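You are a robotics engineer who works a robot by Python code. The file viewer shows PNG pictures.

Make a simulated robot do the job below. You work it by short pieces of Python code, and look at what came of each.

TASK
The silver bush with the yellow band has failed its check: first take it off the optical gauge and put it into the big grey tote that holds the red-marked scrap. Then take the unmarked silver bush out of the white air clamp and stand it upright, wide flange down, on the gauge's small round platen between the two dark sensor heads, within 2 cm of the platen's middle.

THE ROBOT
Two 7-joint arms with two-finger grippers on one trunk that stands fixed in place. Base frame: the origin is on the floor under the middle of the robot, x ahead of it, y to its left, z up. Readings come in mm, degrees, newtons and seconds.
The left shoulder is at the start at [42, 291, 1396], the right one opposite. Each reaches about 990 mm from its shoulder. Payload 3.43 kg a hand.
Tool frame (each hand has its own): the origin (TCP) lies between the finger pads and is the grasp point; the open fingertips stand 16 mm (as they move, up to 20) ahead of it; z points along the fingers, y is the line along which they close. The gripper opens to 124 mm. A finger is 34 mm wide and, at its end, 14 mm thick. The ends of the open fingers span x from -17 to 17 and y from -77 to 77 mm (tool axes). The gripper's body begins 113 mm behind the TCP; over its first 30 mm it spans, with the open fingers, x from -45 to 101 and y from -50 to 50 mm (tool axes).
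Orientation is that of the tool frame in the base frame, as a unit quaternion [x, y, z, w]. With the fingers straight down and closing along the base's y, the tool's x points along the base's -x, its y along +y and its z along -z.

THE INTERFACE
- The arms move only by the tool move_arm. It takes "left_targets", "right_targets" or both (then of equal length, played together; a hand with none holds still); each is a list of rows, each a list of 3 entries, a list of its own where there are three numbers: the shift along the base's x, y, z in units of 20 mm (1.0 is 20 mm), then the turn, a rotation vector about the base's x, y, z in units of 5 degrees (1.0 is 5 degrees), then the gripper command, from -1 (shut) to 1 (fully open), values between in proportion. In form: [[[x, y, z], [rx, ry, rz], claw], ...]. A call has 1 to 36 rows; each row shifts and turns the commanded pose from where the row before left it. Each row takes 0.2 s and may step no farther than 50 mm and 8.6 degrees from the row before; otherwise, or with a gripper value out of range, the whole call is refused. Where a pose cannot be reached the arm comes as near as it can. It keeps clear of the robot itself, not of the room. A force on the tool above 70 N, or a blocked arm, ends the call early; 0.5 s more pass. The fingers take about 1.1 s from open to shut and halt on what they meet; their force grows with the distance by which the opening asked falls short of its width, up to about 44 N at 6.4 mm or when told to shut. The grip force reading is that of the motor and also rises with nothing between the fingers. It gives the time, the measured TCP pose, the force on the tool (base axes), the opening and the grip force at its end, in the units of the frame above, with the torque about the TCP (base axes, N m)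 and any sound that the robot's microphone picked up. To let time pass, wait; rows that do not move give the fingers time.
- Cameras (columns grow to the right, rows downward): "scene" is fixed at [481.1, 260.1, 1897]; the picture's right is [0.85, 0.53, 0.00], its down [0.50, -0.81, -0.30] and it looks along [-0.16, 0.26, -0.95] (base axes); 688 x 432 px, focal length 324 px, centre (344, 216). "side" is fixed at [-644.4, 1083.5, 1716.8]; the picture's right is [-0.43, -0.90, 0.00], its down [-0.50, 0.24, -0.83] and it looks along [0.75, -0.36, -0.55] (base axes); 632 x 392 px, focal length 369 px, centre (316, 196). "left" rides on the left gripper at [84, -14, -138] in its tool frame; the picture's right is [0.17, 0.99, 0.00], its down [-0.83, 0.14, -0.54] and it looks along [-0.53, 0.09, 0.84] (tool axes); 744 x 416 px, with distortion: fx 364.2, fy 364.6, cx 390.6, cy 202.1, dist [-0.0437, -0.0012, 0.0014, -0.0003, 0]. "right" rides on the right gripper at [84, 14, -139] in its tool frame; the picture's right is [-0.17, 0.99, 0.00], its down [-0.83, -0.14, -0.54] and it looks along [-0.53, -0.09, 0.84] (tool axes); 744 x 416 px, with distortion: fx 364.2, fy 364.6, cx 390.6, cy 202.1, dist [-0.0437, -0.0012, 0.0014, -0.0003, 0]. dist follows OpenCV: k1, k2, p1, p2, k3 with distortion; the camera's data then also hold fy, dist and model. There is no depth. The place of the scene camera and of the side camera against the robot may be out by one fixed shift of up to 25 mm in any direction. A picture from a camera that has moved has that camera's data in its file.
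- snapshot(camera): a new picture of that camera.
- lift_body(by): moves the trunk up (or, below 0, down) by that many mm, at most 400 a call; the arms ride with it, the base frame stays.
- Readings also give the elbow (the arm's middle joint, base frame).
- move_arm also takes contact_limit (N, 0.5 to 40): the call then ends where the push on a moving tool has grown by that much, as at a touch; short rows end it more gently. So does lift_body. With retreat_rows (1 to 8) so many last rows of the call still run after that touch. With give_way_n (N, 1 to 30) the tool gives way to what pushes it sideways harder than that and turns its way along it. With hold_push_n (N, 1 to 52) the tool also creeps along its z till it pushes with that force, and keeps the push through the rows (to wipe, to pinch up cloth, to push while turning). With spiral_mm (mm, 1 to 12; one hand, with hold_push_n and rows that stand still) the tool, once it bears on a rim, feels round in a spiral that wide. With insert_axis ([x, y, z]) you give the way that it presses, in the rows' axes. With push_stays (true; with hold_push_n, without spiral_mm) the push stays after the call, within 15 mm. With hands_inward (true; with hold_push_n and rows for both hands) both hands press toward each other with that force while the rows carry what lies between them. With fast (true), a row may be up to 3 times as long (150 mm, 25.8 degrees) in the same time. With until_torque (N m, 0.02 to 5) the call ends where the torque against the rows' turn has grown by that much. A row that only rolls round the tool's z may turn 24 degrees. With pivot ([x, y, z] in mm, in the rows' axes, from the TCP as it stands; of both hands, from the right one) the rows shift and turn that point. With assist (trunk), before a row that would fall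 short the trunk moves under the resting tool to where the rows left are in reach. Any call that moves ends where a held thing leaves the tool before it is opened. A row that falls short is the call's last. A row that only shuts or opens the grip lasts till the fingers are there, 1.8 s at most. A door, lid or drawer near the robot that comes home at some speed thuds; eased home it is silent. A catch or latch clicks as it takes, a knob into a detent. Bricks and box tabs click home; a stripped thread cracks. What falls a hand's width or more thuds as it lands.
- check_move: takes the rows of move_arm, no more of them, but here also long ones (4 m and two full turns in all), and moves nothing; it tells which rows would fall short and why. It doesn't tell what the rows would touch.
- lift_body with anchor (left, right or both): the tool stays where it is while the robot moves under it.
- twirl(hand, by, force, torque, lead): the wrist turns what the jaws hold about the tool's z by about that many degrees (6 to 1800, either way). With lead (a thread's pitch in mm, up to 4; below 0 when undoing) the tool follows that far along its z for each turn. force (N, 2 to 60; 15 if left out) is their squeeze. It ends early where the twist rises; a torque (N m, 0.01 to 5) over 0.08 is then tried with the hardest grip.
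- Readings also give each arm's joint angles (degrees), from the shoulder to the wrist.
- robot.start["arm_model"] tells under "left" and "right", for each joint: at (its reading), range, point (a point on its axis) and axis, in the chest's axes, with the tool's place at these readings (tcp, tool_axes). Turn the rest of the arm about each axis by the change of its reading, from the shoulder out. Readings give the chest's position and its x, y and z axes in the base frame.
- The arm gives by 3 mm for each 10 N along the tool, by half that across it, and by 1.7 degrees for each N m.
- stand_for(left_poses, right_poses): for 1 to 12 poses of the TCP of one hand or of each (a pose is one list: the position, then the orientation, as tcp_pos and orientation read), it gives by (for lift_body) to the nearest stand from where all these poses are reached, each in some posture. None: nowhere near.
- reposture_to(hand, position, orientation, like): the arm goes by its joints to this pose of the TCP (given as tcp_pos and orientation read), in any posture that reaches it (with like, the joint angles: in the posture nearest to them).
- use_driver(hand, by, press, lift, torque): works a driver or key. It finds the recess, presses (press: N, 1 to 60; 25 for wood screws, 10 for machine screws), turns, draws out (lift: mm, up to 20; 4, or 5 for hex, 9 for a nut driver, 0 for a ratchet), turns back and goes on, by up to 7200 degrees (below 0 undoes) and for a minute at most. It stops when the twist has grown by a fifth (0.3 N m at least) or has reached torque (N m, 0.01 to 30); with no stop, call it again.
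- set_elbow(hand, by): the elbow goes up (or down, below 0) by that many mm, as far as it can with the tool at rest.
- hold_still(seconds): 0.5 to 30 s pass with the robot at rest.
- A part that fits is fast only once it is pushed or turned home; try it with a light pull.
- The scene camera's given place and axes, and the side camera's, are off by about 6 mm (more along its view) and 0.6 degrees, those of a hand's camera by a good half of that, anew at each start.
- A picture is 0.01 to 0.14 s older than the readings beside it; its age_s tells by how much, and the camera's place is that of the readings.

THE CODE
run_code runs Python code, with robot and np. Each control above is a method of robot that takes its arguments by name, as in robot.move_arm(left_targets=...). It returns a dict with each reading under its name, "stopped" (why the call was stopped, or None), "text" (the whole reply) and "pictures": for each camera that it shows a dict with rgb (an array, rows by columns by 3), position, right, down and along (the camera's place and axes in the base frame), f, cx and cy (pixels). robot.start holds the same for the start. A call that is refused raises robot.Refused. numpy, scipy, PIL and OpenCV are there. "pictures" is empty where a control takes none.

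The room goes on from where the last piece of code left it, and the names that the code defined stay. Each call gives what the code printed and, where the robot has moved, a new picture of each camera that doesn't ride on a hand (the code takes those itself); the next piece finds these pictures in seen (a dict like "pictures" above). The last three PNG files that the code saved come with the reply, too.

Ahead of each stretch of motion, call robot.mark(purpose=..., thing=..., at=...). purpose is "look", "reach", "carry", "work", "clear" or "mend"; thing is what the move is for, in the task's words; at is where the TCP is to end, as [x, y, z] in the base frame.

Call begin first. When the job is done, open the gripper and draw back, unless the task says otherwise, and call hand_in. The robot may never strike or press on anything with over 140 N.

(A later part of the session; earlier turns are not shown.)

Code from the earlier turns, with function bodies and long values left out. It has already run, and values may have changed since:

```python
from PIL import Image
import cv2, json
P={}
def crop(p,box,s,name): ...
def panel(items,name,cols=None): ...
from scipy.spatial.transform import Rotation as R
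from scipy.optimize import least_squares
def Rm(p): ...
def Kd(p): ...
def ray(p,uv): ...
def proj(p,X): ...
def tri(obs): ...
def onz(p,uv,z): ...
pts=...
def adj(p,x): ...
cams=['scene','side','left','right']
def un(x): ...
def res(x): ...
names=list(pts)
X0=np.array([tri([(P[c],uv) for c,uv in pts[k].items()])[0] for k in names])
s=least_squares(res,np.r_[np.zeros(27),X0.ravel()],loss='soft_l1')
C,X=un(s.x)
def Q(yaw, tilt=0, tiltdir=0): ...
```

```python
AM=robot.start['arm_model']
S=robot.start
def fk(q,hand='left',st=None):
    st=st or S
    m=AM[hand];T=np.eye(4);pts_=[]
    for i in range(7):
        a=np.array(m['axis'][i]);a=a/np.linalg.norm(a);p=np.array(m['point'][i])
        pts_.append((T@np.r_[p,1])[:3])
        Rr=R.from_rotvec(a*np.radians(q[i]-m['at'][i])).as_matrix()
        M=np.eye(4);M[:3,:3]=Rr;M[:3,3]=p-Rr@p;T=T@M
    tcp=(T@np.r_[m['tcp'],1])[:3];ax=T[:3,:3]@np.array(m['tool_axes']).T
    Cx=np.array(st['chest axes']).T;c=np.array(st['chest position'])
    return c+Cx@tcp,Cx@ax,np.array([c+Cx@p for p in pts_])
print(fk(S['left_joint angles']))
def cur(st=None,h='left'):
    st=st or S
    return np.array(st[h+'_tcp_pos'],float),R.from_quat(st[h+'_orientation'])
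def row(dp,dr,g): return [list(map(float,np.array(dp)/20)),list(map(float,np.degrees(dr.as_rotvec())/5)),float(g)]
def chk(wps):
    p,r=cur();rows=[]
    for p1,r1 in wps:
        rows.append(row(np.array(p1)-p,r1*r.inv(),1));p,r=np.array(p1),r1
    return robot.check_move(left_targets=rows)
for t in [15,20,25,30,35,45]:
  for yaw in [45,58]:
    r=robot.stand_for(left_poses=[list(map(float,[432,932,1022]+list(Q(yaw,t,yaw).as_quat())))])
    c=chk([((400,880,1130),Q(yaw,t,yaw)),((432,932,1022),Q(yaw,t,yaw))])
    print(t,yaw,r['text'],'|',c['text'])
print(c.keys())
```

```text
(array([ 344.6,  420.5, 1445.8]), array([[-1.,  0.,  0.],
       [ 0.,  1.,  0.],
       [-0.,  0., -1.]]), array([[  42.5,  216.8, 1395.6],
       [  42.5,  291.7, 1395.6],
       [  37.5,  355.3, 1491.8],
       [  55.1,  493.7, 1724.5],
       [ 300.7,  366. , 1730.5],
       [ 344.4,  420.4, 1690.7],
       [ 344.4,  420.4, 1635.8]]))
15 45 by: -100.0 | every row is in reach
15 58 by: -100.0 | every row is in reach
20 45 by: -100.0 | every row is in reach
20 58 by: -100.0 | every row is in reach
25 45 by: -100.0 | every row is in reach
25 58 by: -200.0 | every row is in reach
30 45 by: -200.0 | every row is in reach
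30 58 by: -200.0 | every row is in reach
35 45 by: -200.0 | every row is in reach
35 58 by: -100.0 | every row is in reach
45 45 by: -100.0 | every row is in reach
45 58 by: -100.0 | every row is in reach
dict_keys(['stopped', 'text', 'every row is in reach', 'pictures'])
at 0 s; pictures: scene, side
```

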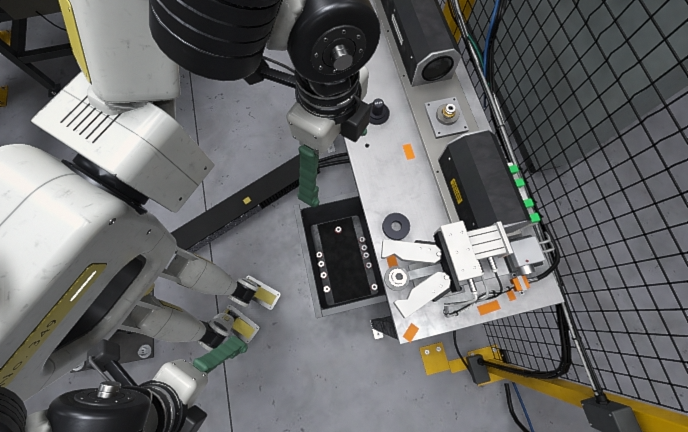

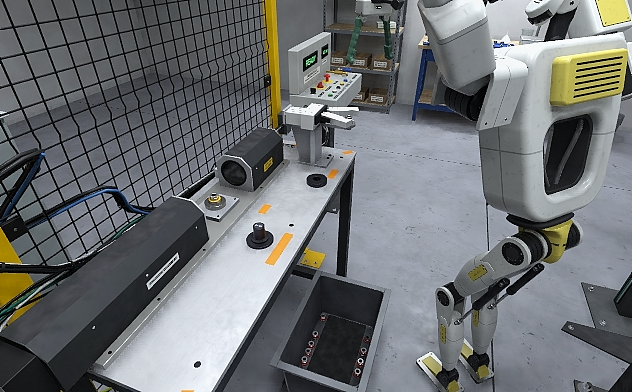

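```python
from PIL import ImageDraw
def circ(c,r,z,n=60):
    a=np.linspace(0,2*np.pi,n);return np.c_[c[0]+r*np.cos(a),c[1]+r*np.sin(a),np.full(n,z)]
def over(items,curves,name,cols=2,size=600):
    ims=[]
    for p,X,h,*off in items:
        off=np.array(off[0]) if off else np.zeros(2)
        cx,cy=np.round(proj(p,X)).astype(int);s=size/(2*h)
        box=(cx-h,cy-h,cx+h,cy+h)
        im=Image.fromarray(np.asarray(p['rgb']).astype('uint8')).crop(box).resize((size,size),Image.BICUBIC)
        d=ImageDraw.Draw(im)
        for cv,col in curves:
            u=(np.atleast_2d(proj(p,cv))+off+.5-box[:2])*s
            for x,y in u: d.ellipse([x-1,y-1,x+1,y+1],fill=col)
        st=10 if h<50 else 20
        for v in range((cx-h)//st*st+st,cx+h,st):
            Xp=(v+.5-box[0])*s; d.line([(Xp,0),(Xp,8)],fill='red'); d.text((Xp+2,8),str(v),fill='red')
        for v in range((cy-h)//st*st+st,cy+h,st):
            Y=(v+.5-box[1])*s; d.line([(0,Y),(8,Y)],fill='red'); d.text((10,Y-4),str(v),fill='red')
        ims.append(im)
    rows=(len(ims)+cols-1)//cols
    out=Image.new('RGB',(size*cols,size*rows))
    for k,i in enumerate(ims): out.paste(i,(k%cols*size,k//cols*size))
    out.save(name)
def fitrz(p,c,uvs,off=(0,0),z0=1100):
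    f=lambda x:[np.linalg.norm(onz(p,np.array(uv)-off,x[1])[:2]-c[:2])-x[0] for uv in uvs]
    s=least_squares(f,[20,z0]);return s.x,np.round(s.fun,1)
U=np.array([532.8,367.2,1178.8]);Y=np.array([432.2,931.6,1029.4])
oL=np.array(pts['utop']['left'])-proj(C['left'],U);oR=np.array(pts['utop']['right'])-proj(C['right'],U)
print('seat L',fitrz(C['left'],U,[(310.2,188),(329,174.7),(349.2,192),(343,204),(313,200)],oL,1150))
print('seat R',fitrz(C['right'],U,[(688.5,208),(725,178.3),(702,221.5),(740.3,190),(700,188)],oR,1150))
print('platen L',fitrz(C['left'],Y,[(643.3,155),(656,166.5),(668,130.5),(683.5,141),(653,137.5)],(0,0),1000))
print('platen S',fitrz(C['side'],Y,[(203.5,201.5),(225.5,201),(214,207)],(0,0),1000))
cu=[(circ(U,13.5,U[2]),'red'),(circ(U,19,U[2]-24),'cyan'),(circ(U,19,U[2]-28),'blue'),(circ(U,27,U[2]-28),'lime')]
over([(C['left'],U,34,oL),(C['right'],U-[0,0,15],34,oR),(C['scene'],U,20),(C['side'],U,15)],cu,'a.png')
cy_=[(circ(Y,13.5,Y[2]),'red'),(circ(Y,19,Y[2]-24),'cyan'),(circ(Y,19,Y[2]-28),'blue'),(circ(Y,37,Y[2]-28),'lime')]
over([(C['left'],Y,38),(C['scene'],Y,20),(C['side'],Y,20)],cy_,'b.png',3)
```

```text
seat L (array([  27.4, 1149.7]), array([-0.1,  0.1,  0.1, -0.8,  0.8]))
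seat R (array([  28., 1150.]), array([-0.5, -0.4,  0.4, -0.2,  0.6]))
platen L (array([  35.3, 1002.8]), array([ 0.5,  0.3, -0.3, -0.3, -0.2]))
platen S (array([  37.1, 1002.1]), array([ 0.3, -0.5,  0.2]))
at 0 s; pictures: a.png, b.png
```

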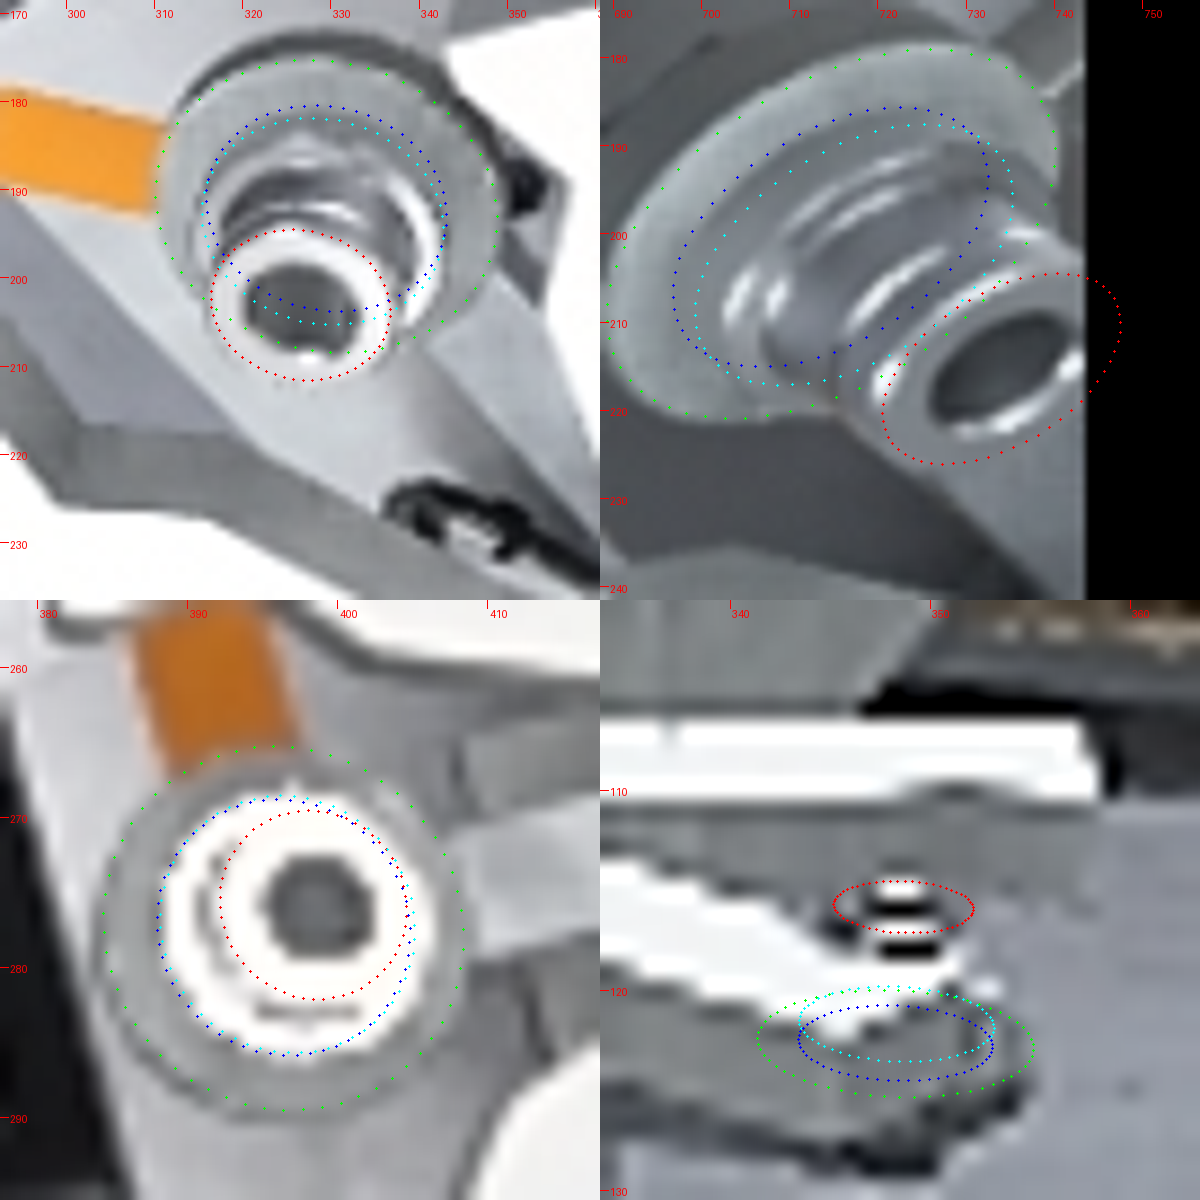

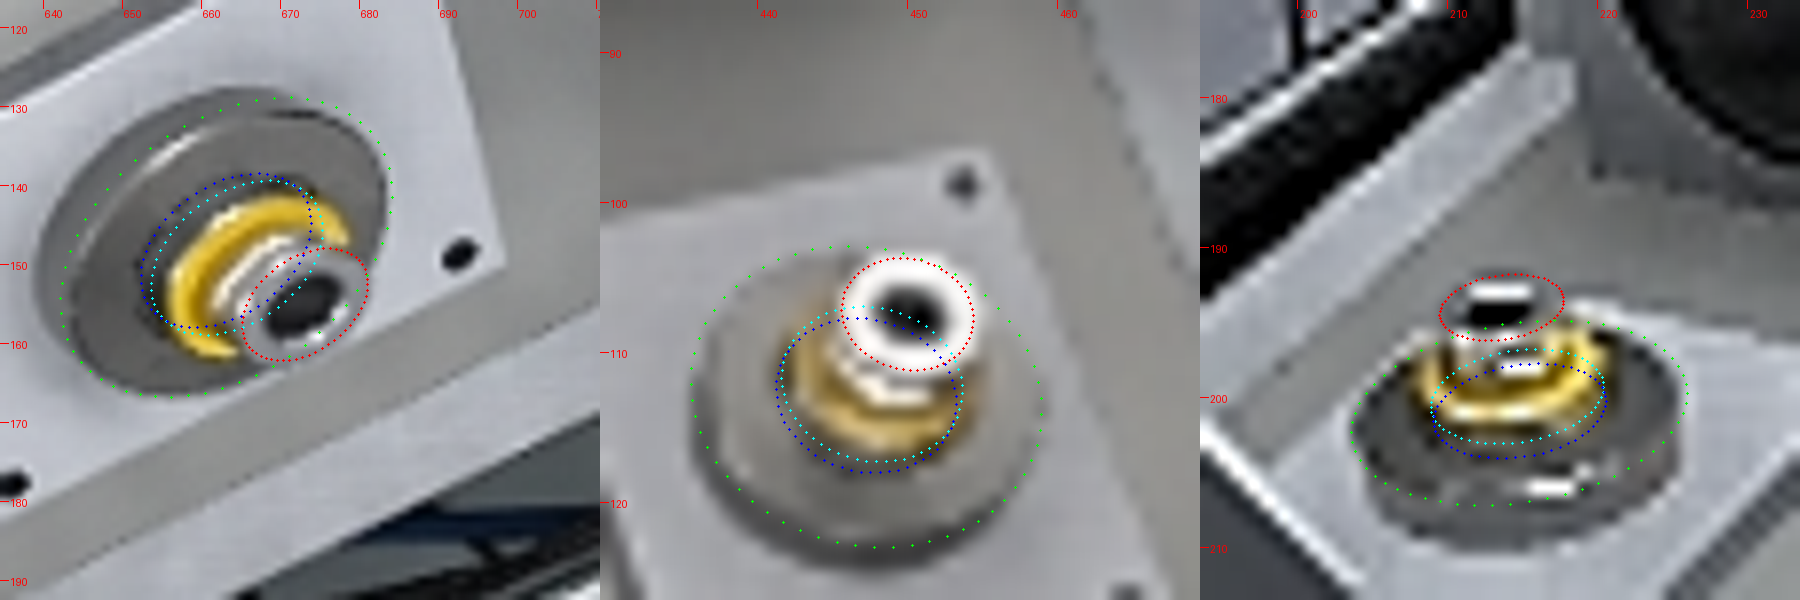

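```python
from scipy.interpolate import PchipInterpolator, CubicSpline
from scipy.spatial.transform import Slerp
G=1.0
def gcmd(mm): return mm/62-1
def mkrows(wps,g=None,step=40,astep=6.5,nmin=3,gspan=(0,0.7),st=None):
    p0,r0=cur(st)
    ps=np.array([p0]+[np.array(w[0],float) for w in wps]);rs=R.concatenate([r0]+[w[1] for w in wps])
    d=[max(np.linalg.norm(ps[i+1]-ps[i])/step,np.degrees((rs[i+1]*rs[i].inv()).magnitude())/astep,1e-3) for i in range(len(wps))]
    t=np.r_[0,np.cumsum(d)];f=PchipInterpolator(t,ps);sl=Slerp(t,rs)
    n=max(nmin,int(np.ceil(t[-1]))+2)
    while True:
        w=np.minimum(1,np.minimum(np.arange(1,n+1),np.arange(n,0,-1))/3.);u=np.clip(np.r_[0,np.cumsum(w)]/w.sum()*t[-1],0,t[-1])
        pp=f(u);rr=sl(u)
        if np.linalg.norm(np.diff(pp,axis=0),axis=1).max()<49.5: break
        n+=1
    g=G if g is None else g
    rows=[]
    for i in range(n):
        a=np.clip(((i+1)/n-gspan[0])/(gspan[1]-gspan[0]),0,1)
        rows.append(row(pp[i+1]-pp[i],rr[i+1]*rr[i].inv(),G+(g-G)*a))
    return rows
def show(r):
    for k in ['stopped','time','left_tcp_pos','left_orientation','left_force','left_ft_torque','left_opening','left_finger_force','left_joint angles','left_elbow','right_tcp_pos','right_elbow','chest position','chest axes','trunk travel left (down, up)']: print(k,r.get(k))
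    for k in r:
        if k not in robot.start: print('  +',k,r[k])
def run(rows,**kw):
    global S,G
    r=robot.move_arm(left_targets=rows,**kw);S={**S,**r};G=rows[-1][2];show(r);return r
def snap(c='left'): return robot.snapshot(camera=c)['pictures'][c]
RG=Q(45,20,45);zt=RG.apply([0,0,1])
grasp=np.array([432.2,931.6,1020])-9*zt
pre=grasp-75*zt
rows=mkrows([((375,720,1290),Slerp([0,1],R.concatenate([cur()[1],RG]))(0.65)),(pre,RG)],g=gcmd(60))
print(len(rows),pre,robot.check_move(left_targets=rows)['text'])
robot.mark(purpose='reach',thing='silver bush with the yellow band',at=[float(v) for v in grasp])
r=run(rows)
L1=snap();crop(L1,(0,0,744,416),2,'a.png')
over([(L1,Y-[0,0,14],75)],cy_,'b.png',1,1050)
```

```text
18 [ 411.9  911.3 1098.9] every row is in reach
stopped None
time 4.1
left_tcp_pos [411.5, 911.4, 1099.4]
left_orientation [-0.376, 0.91, 0.065, 0.161]
left_force [-0.2, -0.2, 0.0]
left_ft_torque [0.03, -0.02, 0.02]
left_opening 59.7
left_finger_force 0.1
left_joint angles [-10.3, 107.8, -6.7, 63.8, -46.1, 18.5, 126.3]
left_elbow [123.9, 657.4, 1485.1]
right_tcp_pos [351.2, 38.6, 1332.7]
right_elbow [280.8, -251.7, 1698.2]
chest position [23.4, 0.8, 1401.4]
chest axes [[0.9577, 0.0, -0.2879], [0.0, 1.0, -0.0001], [0.2879, 0.0001, 0.9577]]
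trunk travel left (down, up) [-542.0, 49.0]
  + left joints allow a turn about the tool's z of [360.0, -60.0]
at 4 s; pictures: scene, side, a.png, b.png
```

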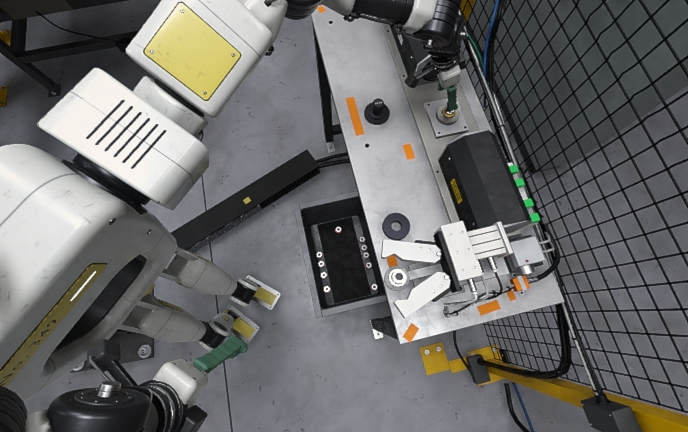

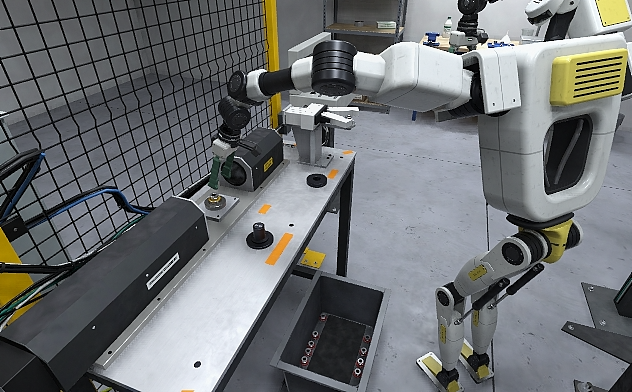

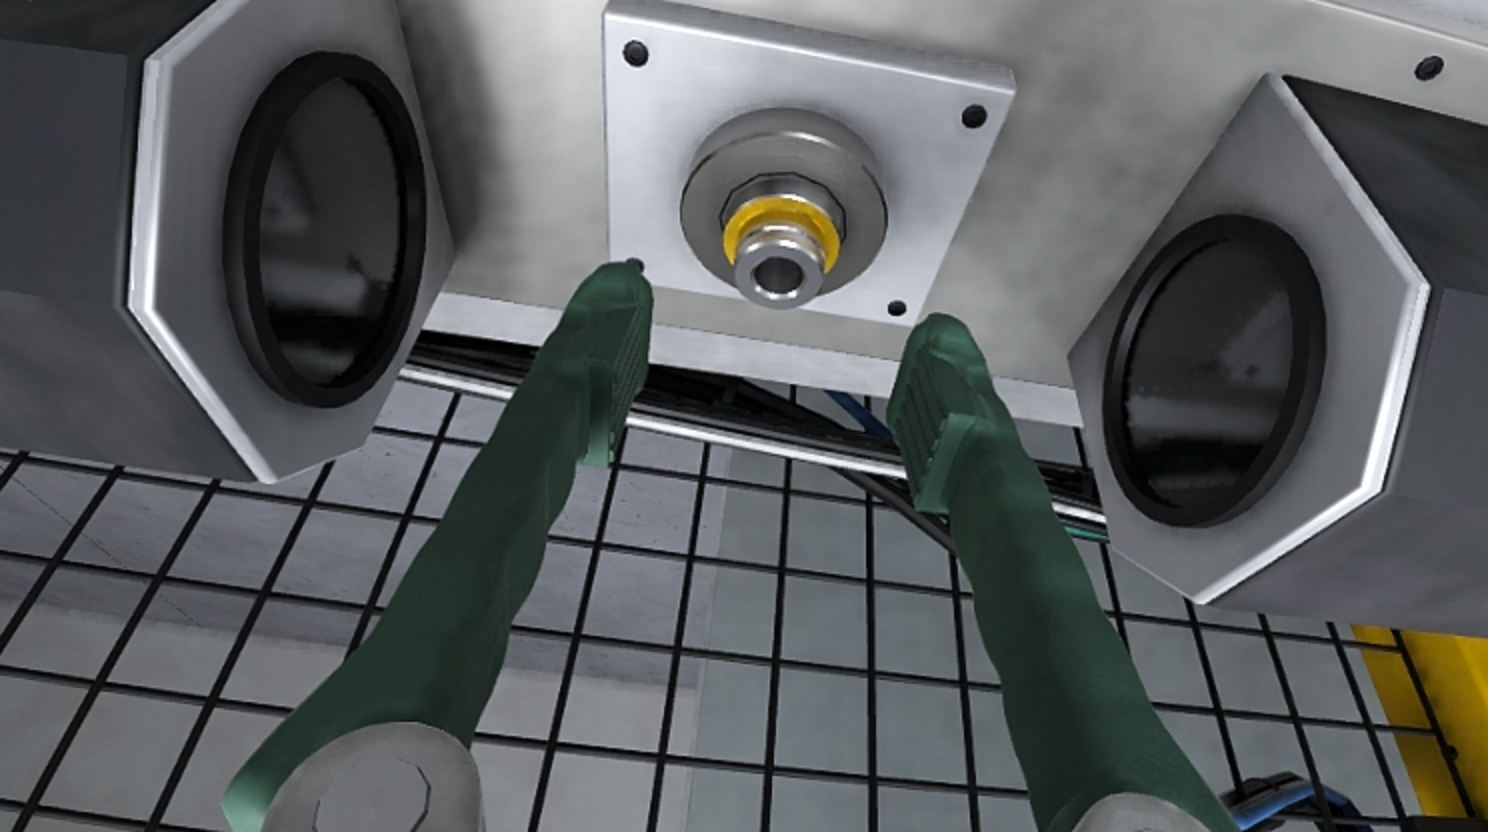

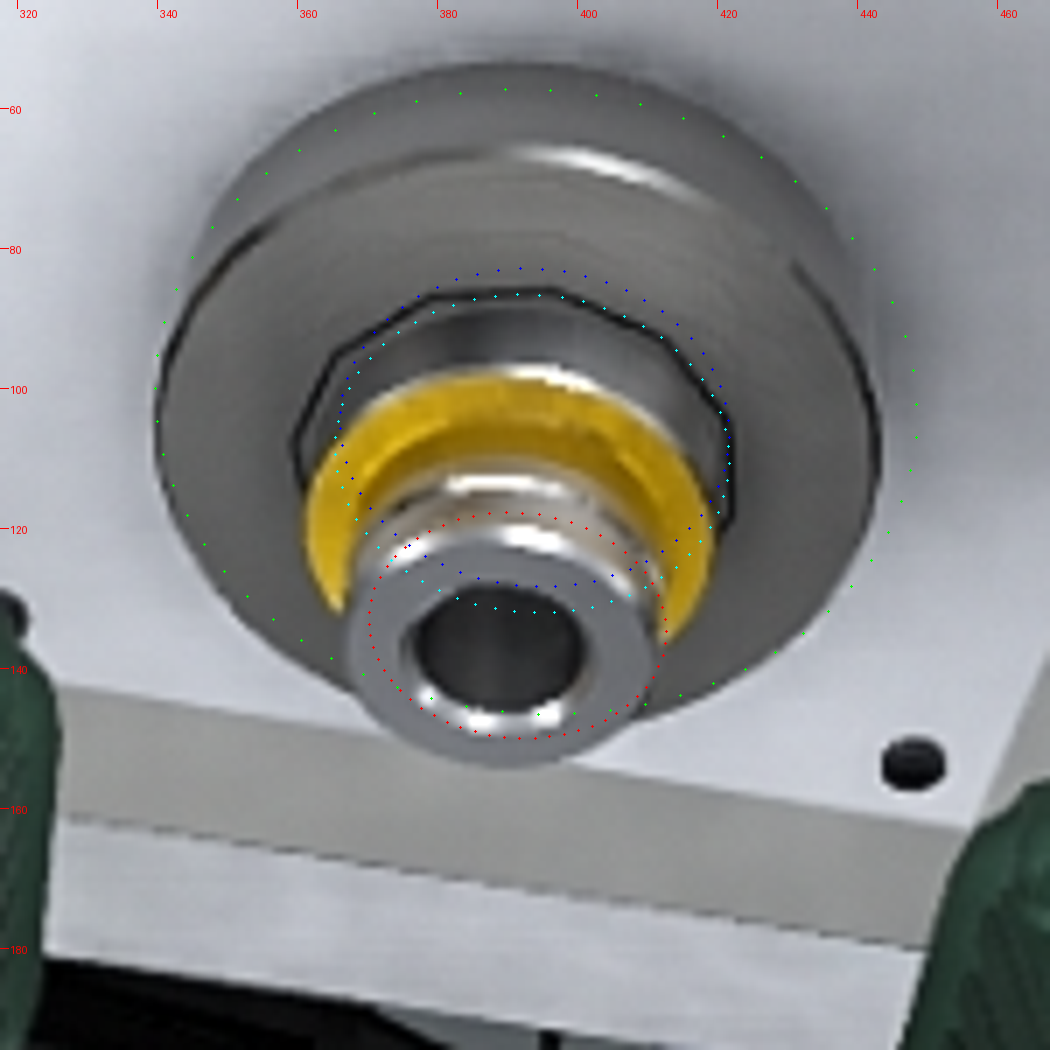

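```python
P['L1']=L1
pts['ytop']['L1']=(389,137.6)
pts['h1']['L1']=(486.6,58);pts['h2']['L1']=(317.3,26.3);pts['h3']['L1']=(447.8,153.8)
def adjc(p,x):
    M=Rm(p).T
    return adj(p,np.r_[M@x[:3],M@x[3:6]])
def camof(k): return 'left' if k[0]=='L' else ('right' if k[0]=='R' else k)
def un(x):
    C={}
    for k in P:
        i=cams.index(camof(k));d=x[6*i:6*i+6].copy()
        if i<2: d[:3]+=x[24:27];C[k]=adj(P[k],d)
        else: C[k]=adjc(P[k],d)
    return C,x[27:].reshape(-1,3)
def BA():
    global names,C,XS,xs
    names=list(pts)
    X0=np.array([tri([(P[c],uv) for c,uv in pts[k].items()])[0] for k in names])
    s=least_squares(res,np.r_[np.zeros(27),X0.ravel()],loss='soft_l1')
    C,X=un(s.x);xs=s.x;XS=dict(zip(names,X));print(s.x[:24].reshape(4,6).round(2).tolist(),s.x[24:27],s.cost)
    for k in names: print(k,XS[k],[np.round(proj(C[c],XS[k])-uv,1).tolist() for c,uv in pts[k].items()])
BA()
Y=XS['ytop']
print('platen',fitrz(C['L1'],Y,[(339.5,104),(443,110),(391,66),(367,143),(411,146.5)],(0,0),1000))
print('flange top',fitrz(C['L1'],Y,[(361,119),(419.5,121),(391,97)],(0,0),1010))
print('top',fitrz(C['L1'],Y,[(366.8,137),(411.3,138),(389,154),(390,120.5)],(0,0),1030))
p,r_=cur()
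# finger pad corners in tool frame
def ontooly(cam,uv,y,st=None):
    p,r_=cur(st);o,v=ray(cam,uv);o=r_.inv().apply(o-p);v=r_.inv().apply(v);return o+v*(y-o[1])/v[1]
panel([(L1,(305,185),65,7),(L1,(468,205),65,7)],'a.png')
```

```text
[[-0.79, -3.69, -0.94, -0.3, -0.18, -0.23], [0.08, 1.17, 0.06, -0.3, 0.34, 0.33], [1.01, -0.98, -0.52, 0.1, 0.27, -0.24], [-0.36, 1.72, 0.82, -0.08, -0.11, 0.35]] [ -4.2 -21.8  -5.5] 13.517982365668988
ytop [ 432.5  932.6 1028.8] [[0.1, 0.1], [0.3, 0.2], [0.2, 0.3], [0.0, -0.1]]
utop [ 533.1  367.4 1178.3] [[-0.3, -0.0], [0.1, -0.5], [0.5, -0.2], [-0.1, 0.3]]
h1 [364.4 940.4 987.6] [[0.1, 0.0], [-0.0, -0.1], [-0.2, 0.0], [0.1, 0.0]]
h2 [440.5 864.4 986.9] [[0.2, 0.1], [-0.1, -0.0], [0.0, -0.5], [-0.1, 0.0]]
h3 [ 426.4 1001.7  987.7] [[0.1, 0.2], [0.1, -0.2], [-0.0, 0.0]]
h4 [501.9 924.3 989.8] [[-0.0, 0.1], [0.0, 0.0]]
hole [261.2 724.5 952.3] [[0.0, -0.2], [-0.1, -0.0], [-0.1, -0.0]]
ring [471.6 531.8 968. ] [[-0.3, -0.3], [0.2, 0.4], [-0.0, 0.4]]
corner [642.9 253.5 947.7] [[-0.1, -0.1], [-0.4, 0.2], [-0.2, 0.1]]
post [ 228.4  843.3 1012.4] [[-0.3, -0.2], [-0.2, -0.1], [-0.1, 0.0]]
s1 [536.6 456.   30.6] [[-0.0, 0.4], [-0.0, -0.1], [0.4, -0.1], [-0.1, -0.0]]
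s2 [447.5 543.8  39.8] [[-0.0, 0.2], [0.1, 0.2], [-0.3, -0.1], [0.5, 0.2]]
s5 [337.7 653.6  41.9] [[-0.0, 0.1], [0.2, 0.0], [0.2, 0.1]]
toteNR [367.  158.5 275.6] [[0.6, 0.1], [-0.0, -0.1], [-0.1, -0.3]]
toteFR [647.4 441.3 275.5] [[-0.0, -0.0], [-0.0, -0.0]]
jawtip [ 584.5  298.2 1187.8] [[0.2, 0.2], [-0.2, 0.1], [0.1, -0.2]]
foot [681.6 253.3   0.3] [[-0.0, -0.6], [-0.2, 0.2]]
platen (array([  35.1, 1002.9]), array([ 0.5, -0. , -0.2, -0. , -0.2]))
flange top (array([  19.5, 1013.1]), array([ 0.2, -0.2,  0. ]))
top (array([  14.3, 1029.3]), array([-0.,  0.,  0.,  0.]))
at 4 s; pictures: a.png
```

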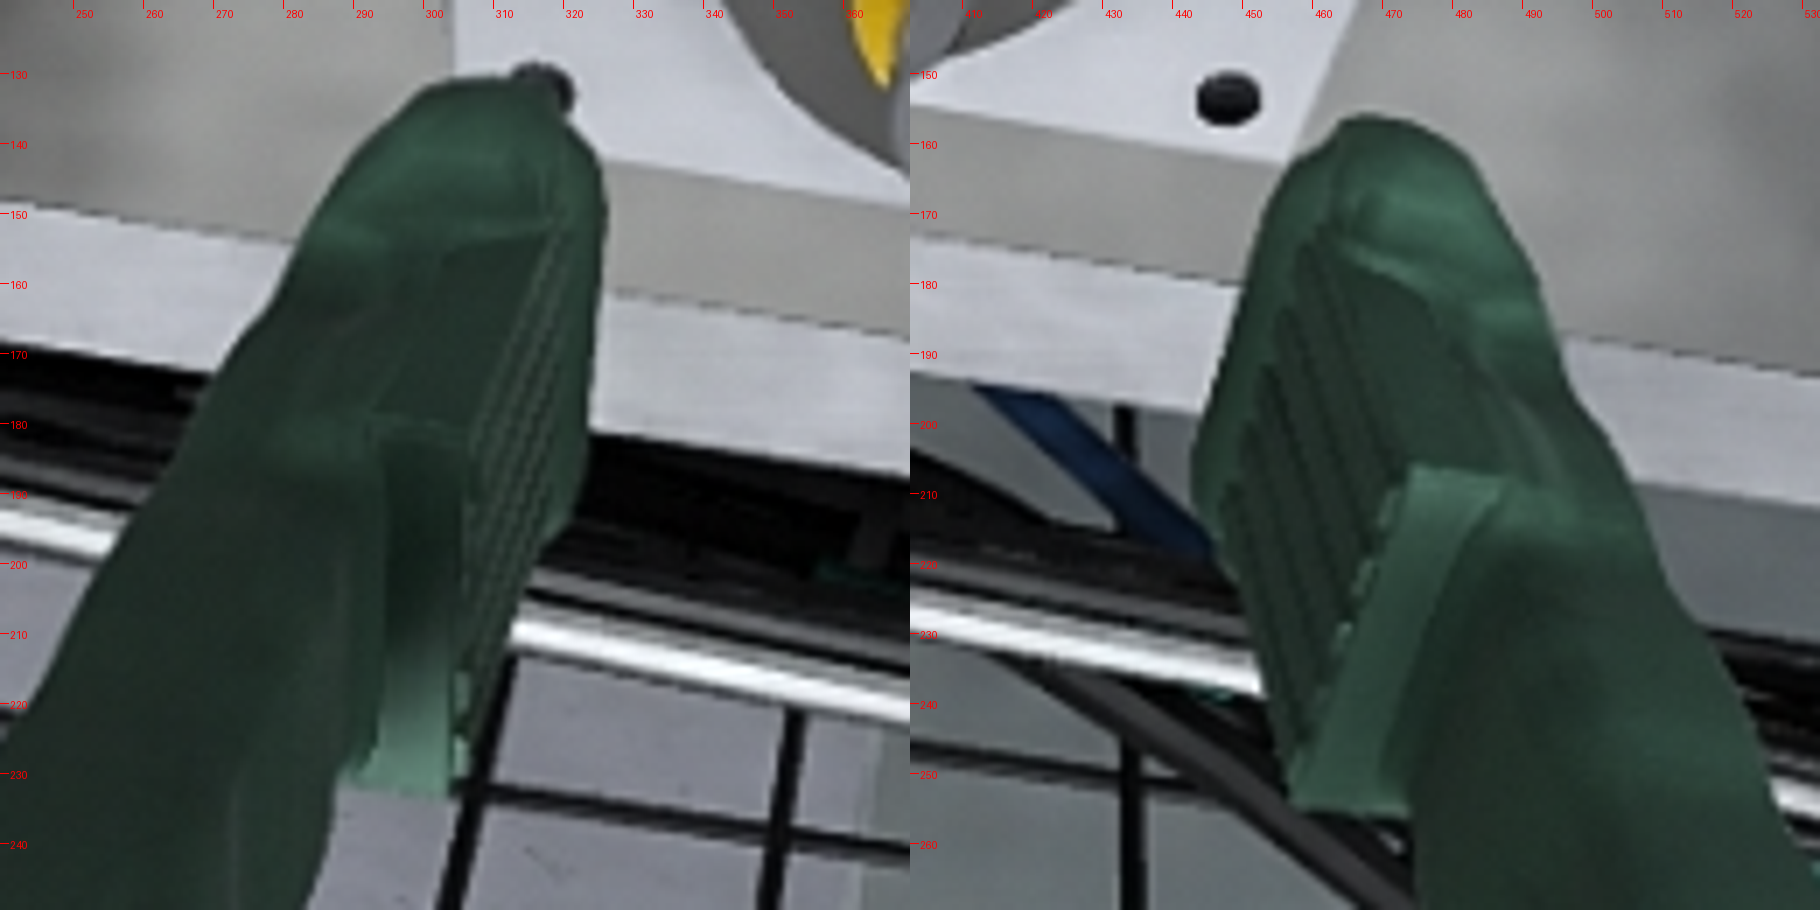

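```python
for uv in [(474,206),(457,254),(459,173),(463,158),(457,163),(453,168),(450,178),(446,194),(443,205),(444,214),(448,222)]:
    print(uv,ontooly(C['L1'],uv,30.5))
print()
for uv in [(306,181),(304,233),(319,151),(317,132),(321,137),(325,143),(326,150),(324,175),(323,188),(321,195),(317,198)]:
    print(uv,ontooly(C['L1'],uv,-30.5))
def ontoolx(cam,uv,x,st=None):
    p,r_=cur(st);o,v=ray(cam,uv);o=r_.inv().apply(o-p);v=r_.inv().apply(v);return o+v*(x-o[0])/v[0]
print()
for uv in [(482,163),(492,180),(496,195),(507,214),(520,240),(545,290),(565,330)]: print(uv,ontoolx(C['L1'],uv,8))
for uv in [(290,141),(280,158),(268,175),(244,218),(205,285),(175,330)]: print(uv,ontoolx(C['L1'],uv,8))
```

```text
(474, 206) [ 15.4  30.5 -24.9]
(457, 254) [ -9.   30.5 -24.8]
(459, 173) [12.8 30.5  6.8]
(463, 158) [20.1 30.5  7.7]
(457, 163) [14.  30.5 14.8]
(453, 168) [ 9.1 30.5 19.1]
(450, 178) [ 3.3 30.5 19.2]
(446, 194) [-5.5 30.5 17.9]
(443, 205) [-12.   30.5  17.4]
(444, 214) [-13.2  30.5  10.8]
(448, 222) [-10.6  30.5   0.4]

(306, 181) [ 26.5 -30.5 -43.4]
(304, 233) [  4.8 -30.5 -41.7]
(319, 151) [ 25.3 -30.5 -18.6]
(317, 132) [ 36.3 -30.5 -27.1]
(321, 137) [ 29.8 -30.5 -16. ]
(325, 143) [ 21.3 -30.5  -2. ]
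(326, 150) [ 15.4 -30.5   3.9]
(324, 175) [  2.5 -30.5   4.5]
(323, 188) [ -4.7 -30.5   4.9]
(321, 195) [ -5.  -30.5  -0.7]
(317, 198) [  1.7 -30.5 -14. ]

(482, 163) [ 8.  49.  33.2]
(492, 180) [ 8.  50.  14.8]
(496, 195) [ 8.  48.3  0.2]
(507, 214) [  8.   49.3 -15. ]
(520, 240) [  8.   49.6 -32.5]
(545, 290) [  8.   50.1 -58.4]
(565, 330) [  8.   50.5 -74. ]
(290, 141) [  8.  -50.4  23.2]
(280, 158) [  8.  -50.4   4.2]
(268, 175) [  8.  -51.1 -11.9]
(244, 218) [  8.  -50.7 -42.1]
(205, 285) [  8.  -50.7 -73. ]
(175, 330) [  8.  -51.6 -87.6]
at 4 s; pictures: none, as the robot has not moved
```

```python
OUT=np.array([.7071,.7071,0]);yt=RG.apply([0,1,0])
grasp=np.r_[Y[:2],1037]-3.2*OUT+1.5*yt
robot.mark(purpose='reach',thing='silver bush with the yellow band',at=[float(v) for v in grasp])
rows=mkrows([(grasp,RG)],step=18)
rows+= [[[0,0,0],[0,0,0],G],[[0,0,0],[0,0,0],-1.0]]
print(robot.check_move(left_targets=rows)['text'])
r=run(rows)
SG1=dict(S)
L2=snap();crop(L2,(240,80,540,300),4,'a.png')
sd=snap('side');panel([(sd,(215,190),30,12)],'b.png')
```

```text
every row is in reach
stopped None
time 6.7
left_tcp_pos [430.1, 932.0, 1037.7]
left_orientation [-0.375, 0.911, 0.069, 0.159]
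left_force [-0.3, -0.3, -0.2]
left_ft_torque [0.0, 0.02, 0.03]
left_opening 29.5
left_finger_force 44.0
left_joint angles [-39.0, 110.1, 6.3, 53.6, -33.0, 24.8, 133.0]
left_elbow [173.5, 651.7, 1445.4]
right_tcp_pos [351.1, 38.5, 1332.6]
right_elbow [281.8, -252.2, 1695.2]
chest position [23.3, 0.8, 1401.4]
chest axes [[0.9577, 0.0, -0.2879], [0.0, 1.0, -0.0001], [0.2879, 0.0001, 0.9577]]
trunk travel left (down, up) [-542.0, 49.0]
  + left_mean force [-0.02, 0.06, -0.08]
  + right_mean force [-0.14, 0.05, 0.01]
  + left joints allow a turn about the tool's z of [360.0, -50.0]
at 7 s; pictures: scene, side, a.png, b.png
```

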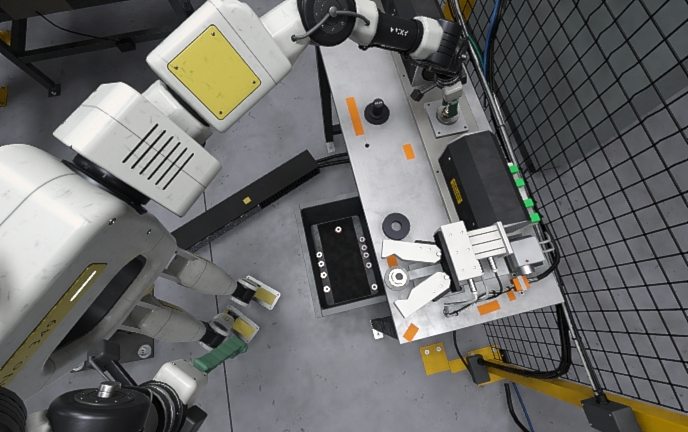

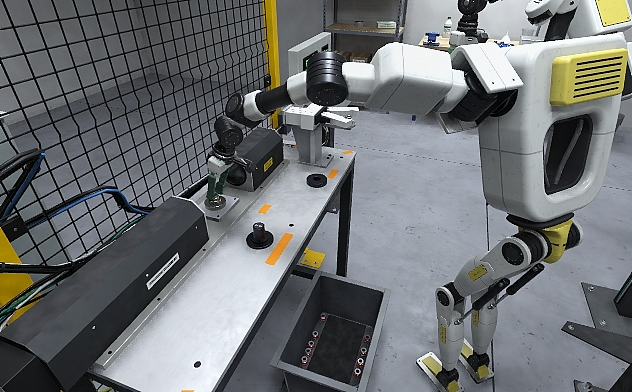

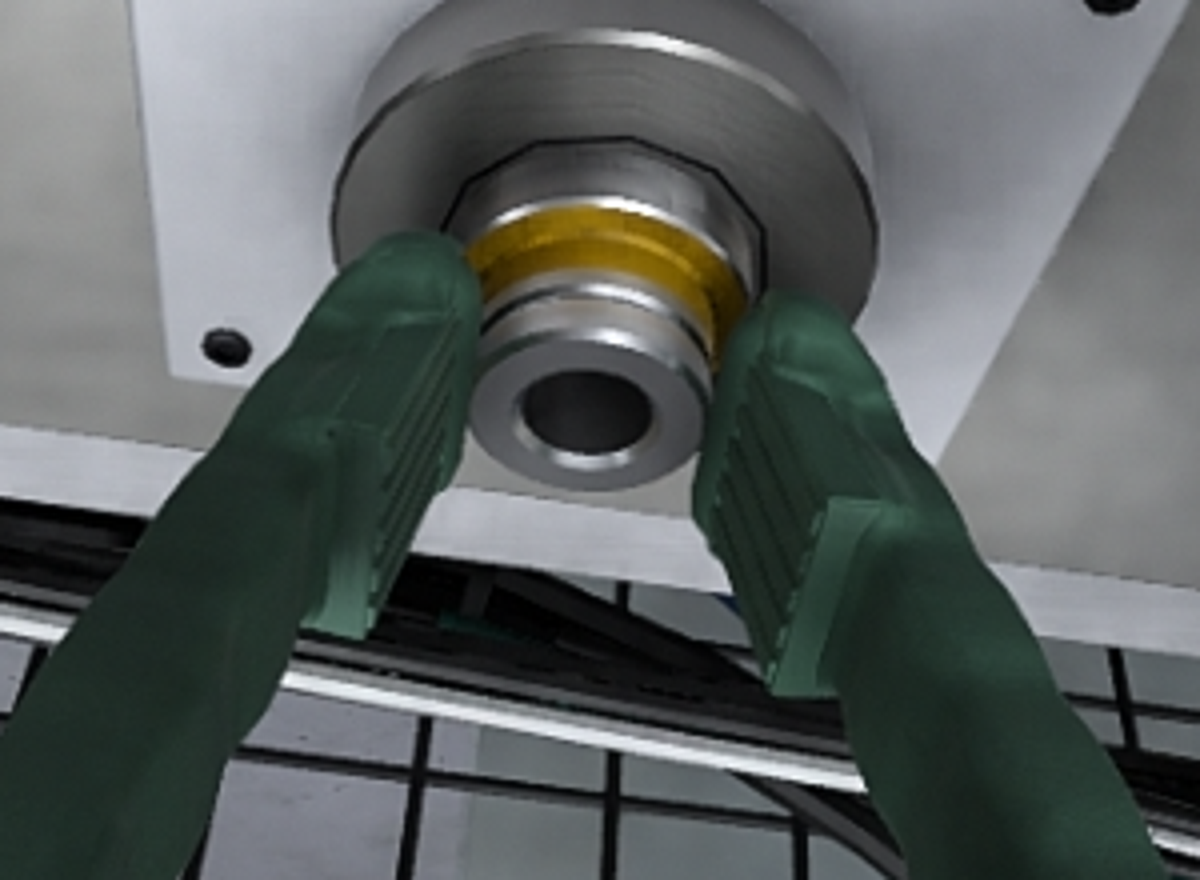

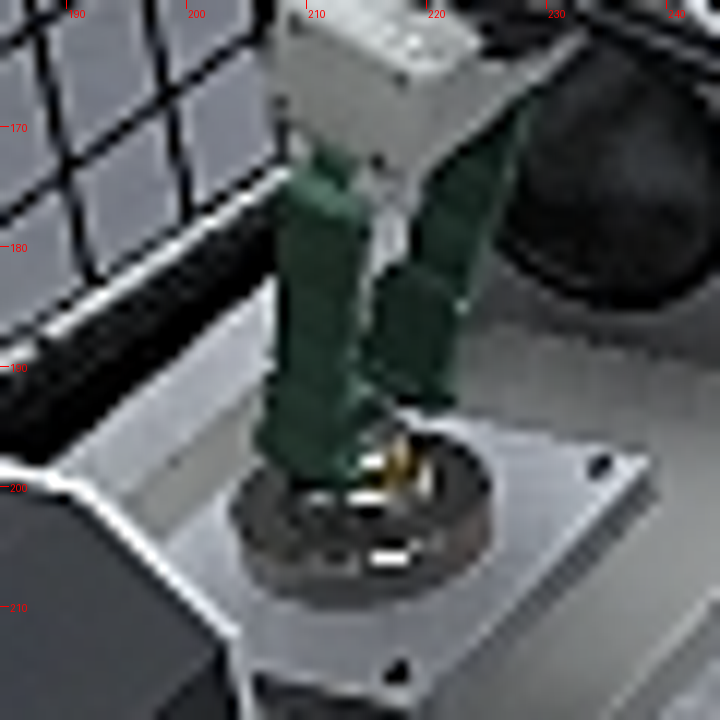

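```python
import time
def sf(pos,rot):
    return robot.stand_for(left_poses=[list(map(float,list(pos)+list(rot.as_quat())))])['by']
t0=time.time()
# wrist positions, with the tool pointing away from the shoulder
def probe(wx,wz,wy=330):
    d=np.array([wx-100,0,wz-1100.]);t=np.degrees(np.arctan2(d[0],-d[2]))
    rot=Q(0,t,0);return sf(np.array([wx,wy,wz])+245*rot.apply([0,0,1]),rot)
for wx in [-200,100,400,600]:
    print(wx,[(wz,probe(wx,wz)) for wz in range(1000,150,-50)],time.time()-t0)
    if time.time()-t0>60: break
```

```text
-200 [(1000, 0.0), (950, 0.0), (900, 0.0), (850, 0.0), (800, -100.0), (750, -200.0), (700, -200.0), (650, -300.0), (600, -300.0), (550, -400.0), (500, -400.0), (450, -500.0), (400, -500.0), (350, -500.0), (300, -500.0), (250, None), (200, None)] 2.0468204021453857
100 [(1000, 0.0), (950, 0.0), (900, 0.0), (850, 0.0), (800, -100.0), (750, -100.0), (700, -100.0), (650, -200.0), (600, -200.0), (550, -300.0), (500, -300.0), (450, -400.0), (400, -400.0), (350, -500.0), (300, -500.0), (250, -500.0), (200, None)] 4.124731063842773
400 [(1000, 0.0), (950, 0.0), (900, -100.0), (850, -100.0), (800, -100.0), (750, -200.0), (700, -200.0), (650, -300.0), (600, -300.0), (550, -400.0), (500, -400.0), (450, -400.0), (400, -500.0), (350, -500.0), (300, -500.0), (250, -500.0), (200, None)] 6.356486558914185
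600 [(1000, -100.0), (950, -200.0), (900, -200.0), (850, -300.0), (800, -300.0), (750, -300.0), (700, -400.0), (650, -400.0), (600, -400.0), (550, -500.0), (500, -500.0), (450, -500.0), (400, -500.0), (350, -500.0), (300, None), (250, None), (200, None)] 8.709728002548218
at 7 s; pictures: scene, side
```

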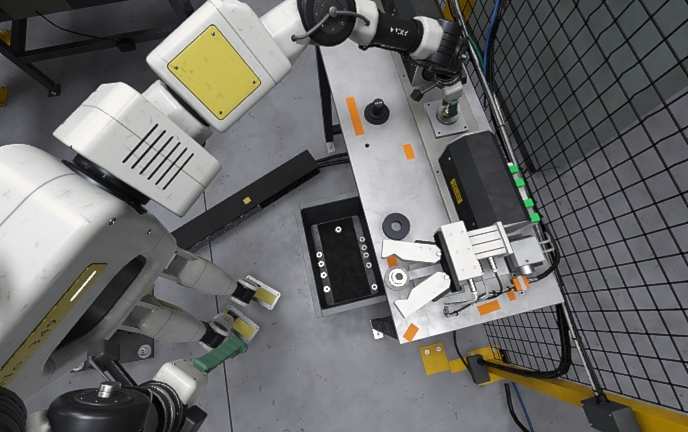

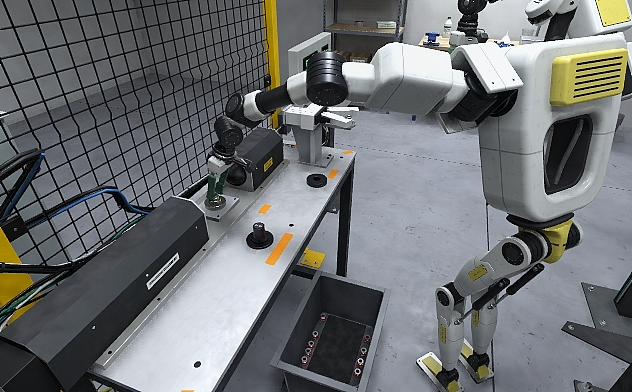

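```python
lo,hi=np.array(AM['left']['range']).T
def ik(pos,rot,q0,st=None,w=0.02):
    def f(q):
        t,a,_=fk(q,st=st)
        return np.r_[t-pos,np.degrees((R.from_matrix(a)*rot.inv()).as_rotvec())*4,w*(q-q0)]
    s=least_squares(f,np.clip(q0,lo+.1,hi-.1),bounds=(lo,hi));return s.x,np.linalg.norm(s.fun[:6])
def sim(rows,q=None):
    p,r_=cur();q=np.array(S['left_joint angles'])
    for i,rw in enumerate(rows):
        p=p+np.array(rw[0])*20;r_=R.from_rotvec(np.radians(np.array(rw[1])*5))*r_
        q,e=ik(p,r_,q);J=fk(q)[2]
        if i%2==1 or i==len(rows)-1: print(p,q,'el',J[3],'wr',J[5],round(e,1))
    return q
RT=Q(-35,20,-35)
rows=mkrows([((424,922,1085),RG),((330,700,1130),Q(20,20,20)),((270,440,1050),Q(-15,20,-15)),((290,405,850),Q(-30,20,-30)),((330,410,640),RT)],step=42)
print(len(rows),robot.check_move(left_targets=rows)['text'])
q=sim(rows)
```

```text
27 left hand would fall short: row 13, 14, 15 (row 13: joint 4 at its end (1 is at the shoulder); short by 24.0 mm and 2.0 degrees; another posture of the arm reaches the last pose; with assist the robot looks for a place from which the rows are in reach)
[ 425.5  924.6 1080. ] [-24.5 109.5   0.4  57.9 -40.8  22.6 128.8] el [ 151.3  654.5 1471.1] wr [ 366.4  865.2 1310.2] 0.0
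[ 403.3  880.6 1106.9] [  5.2 109.  -20.6  73.7 -44.5  16.6 123.4] el [  94.9  659.4 1501.6] wr [ 337.1  829.2 1337.2] 0.0
[ 367.9  801.3 1123.1] [ 25.2 117.4 -42.   96.4 -37.6  12.2 126.7] el [  42.7  643.4 1555.3] wr [ 295.2  759.7 1353.3] 0.0
[ 335.1  715.9 1129.8] [ 33.2 124.4 -49.9 114.8 -33.2   6.8 126.8] el [   6.2  623.1 1590.6] wr [ 257.3  685.  1360. ] 0.0
[ 311.8  635.  1124.7] [ 36.5 127.7 -52.6 128.6 -30.6   1.2 123.7] el [ -12.2  611.8 1604.8] wr [ 230.   617.4 1354.9] 0.0
[ 289.7  545.  1105.1] [ 36.6 126.5 -52.4 141.7 -29.9  -8.3 121. ] el [ -10.1  616.3 1598.3] wr [ 206.   541.8 1335.4] 0.0
[ 274.   470.2 1075.4] [  4.2 134.8 -46.4 144.   -0.1 -10.9 111.8] el [ 119.5  581.2 1639.4] wr [ 209.9  510.5 1301.7] 24.4
[ 270.4  434.  1037.8] [ -4.9 127.4 -39.5 144.   -0.2 -17.3 102.5] el [ 145.6  610.  1588.5] wr [ 210.1  487.1 1259.9] 25.9
[276.6 415.6 964.6] [-24.2 114.4 -22.7 142.7  -3.  -33.6  93.4] el [ 161.6  647.4 1487.8] wr [ 199.2  447.5 1194.8] 0.0
[286.9 405.6 874.7] [-59.5 115.4   2.1 130.3   6.5 -33.3  84.5] el [ 211.7  638.8 1404.1] wr [ 213.1  445.3 1104.9] 0.0
[298.1 405.1 795.7] [-66.  130.   -0.4 119.7  12.9 -24.1  93. ] el [ 291.8  586.7 1395. ] wr [ 250.7  463.8 1064.4] 40.7
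[312.7 406.2 717.9] [-66.  135.   -0.2 113.8   9.3 -16.8  98.5] el [ 316.4  564.  1398.2] wr [ 287.7  475.4 1054.7] 107.2
[327.  409.1 653. ] [-66.  137.7  -0.1 110.4   7.5 -13.2 100.7] el [ 329.   550.7 1399.8] wr [ 310.2  480.4 1051.1] 166.2
[330. 410. 640.] [-66.  138.2  -0.1 109.9   7.2 -12.6 101. ] el [ 330.9  548.5 1400. ] wr [ 314.   481.3 1050.6] 178.2
at 7 s; pictures: scene, side
```

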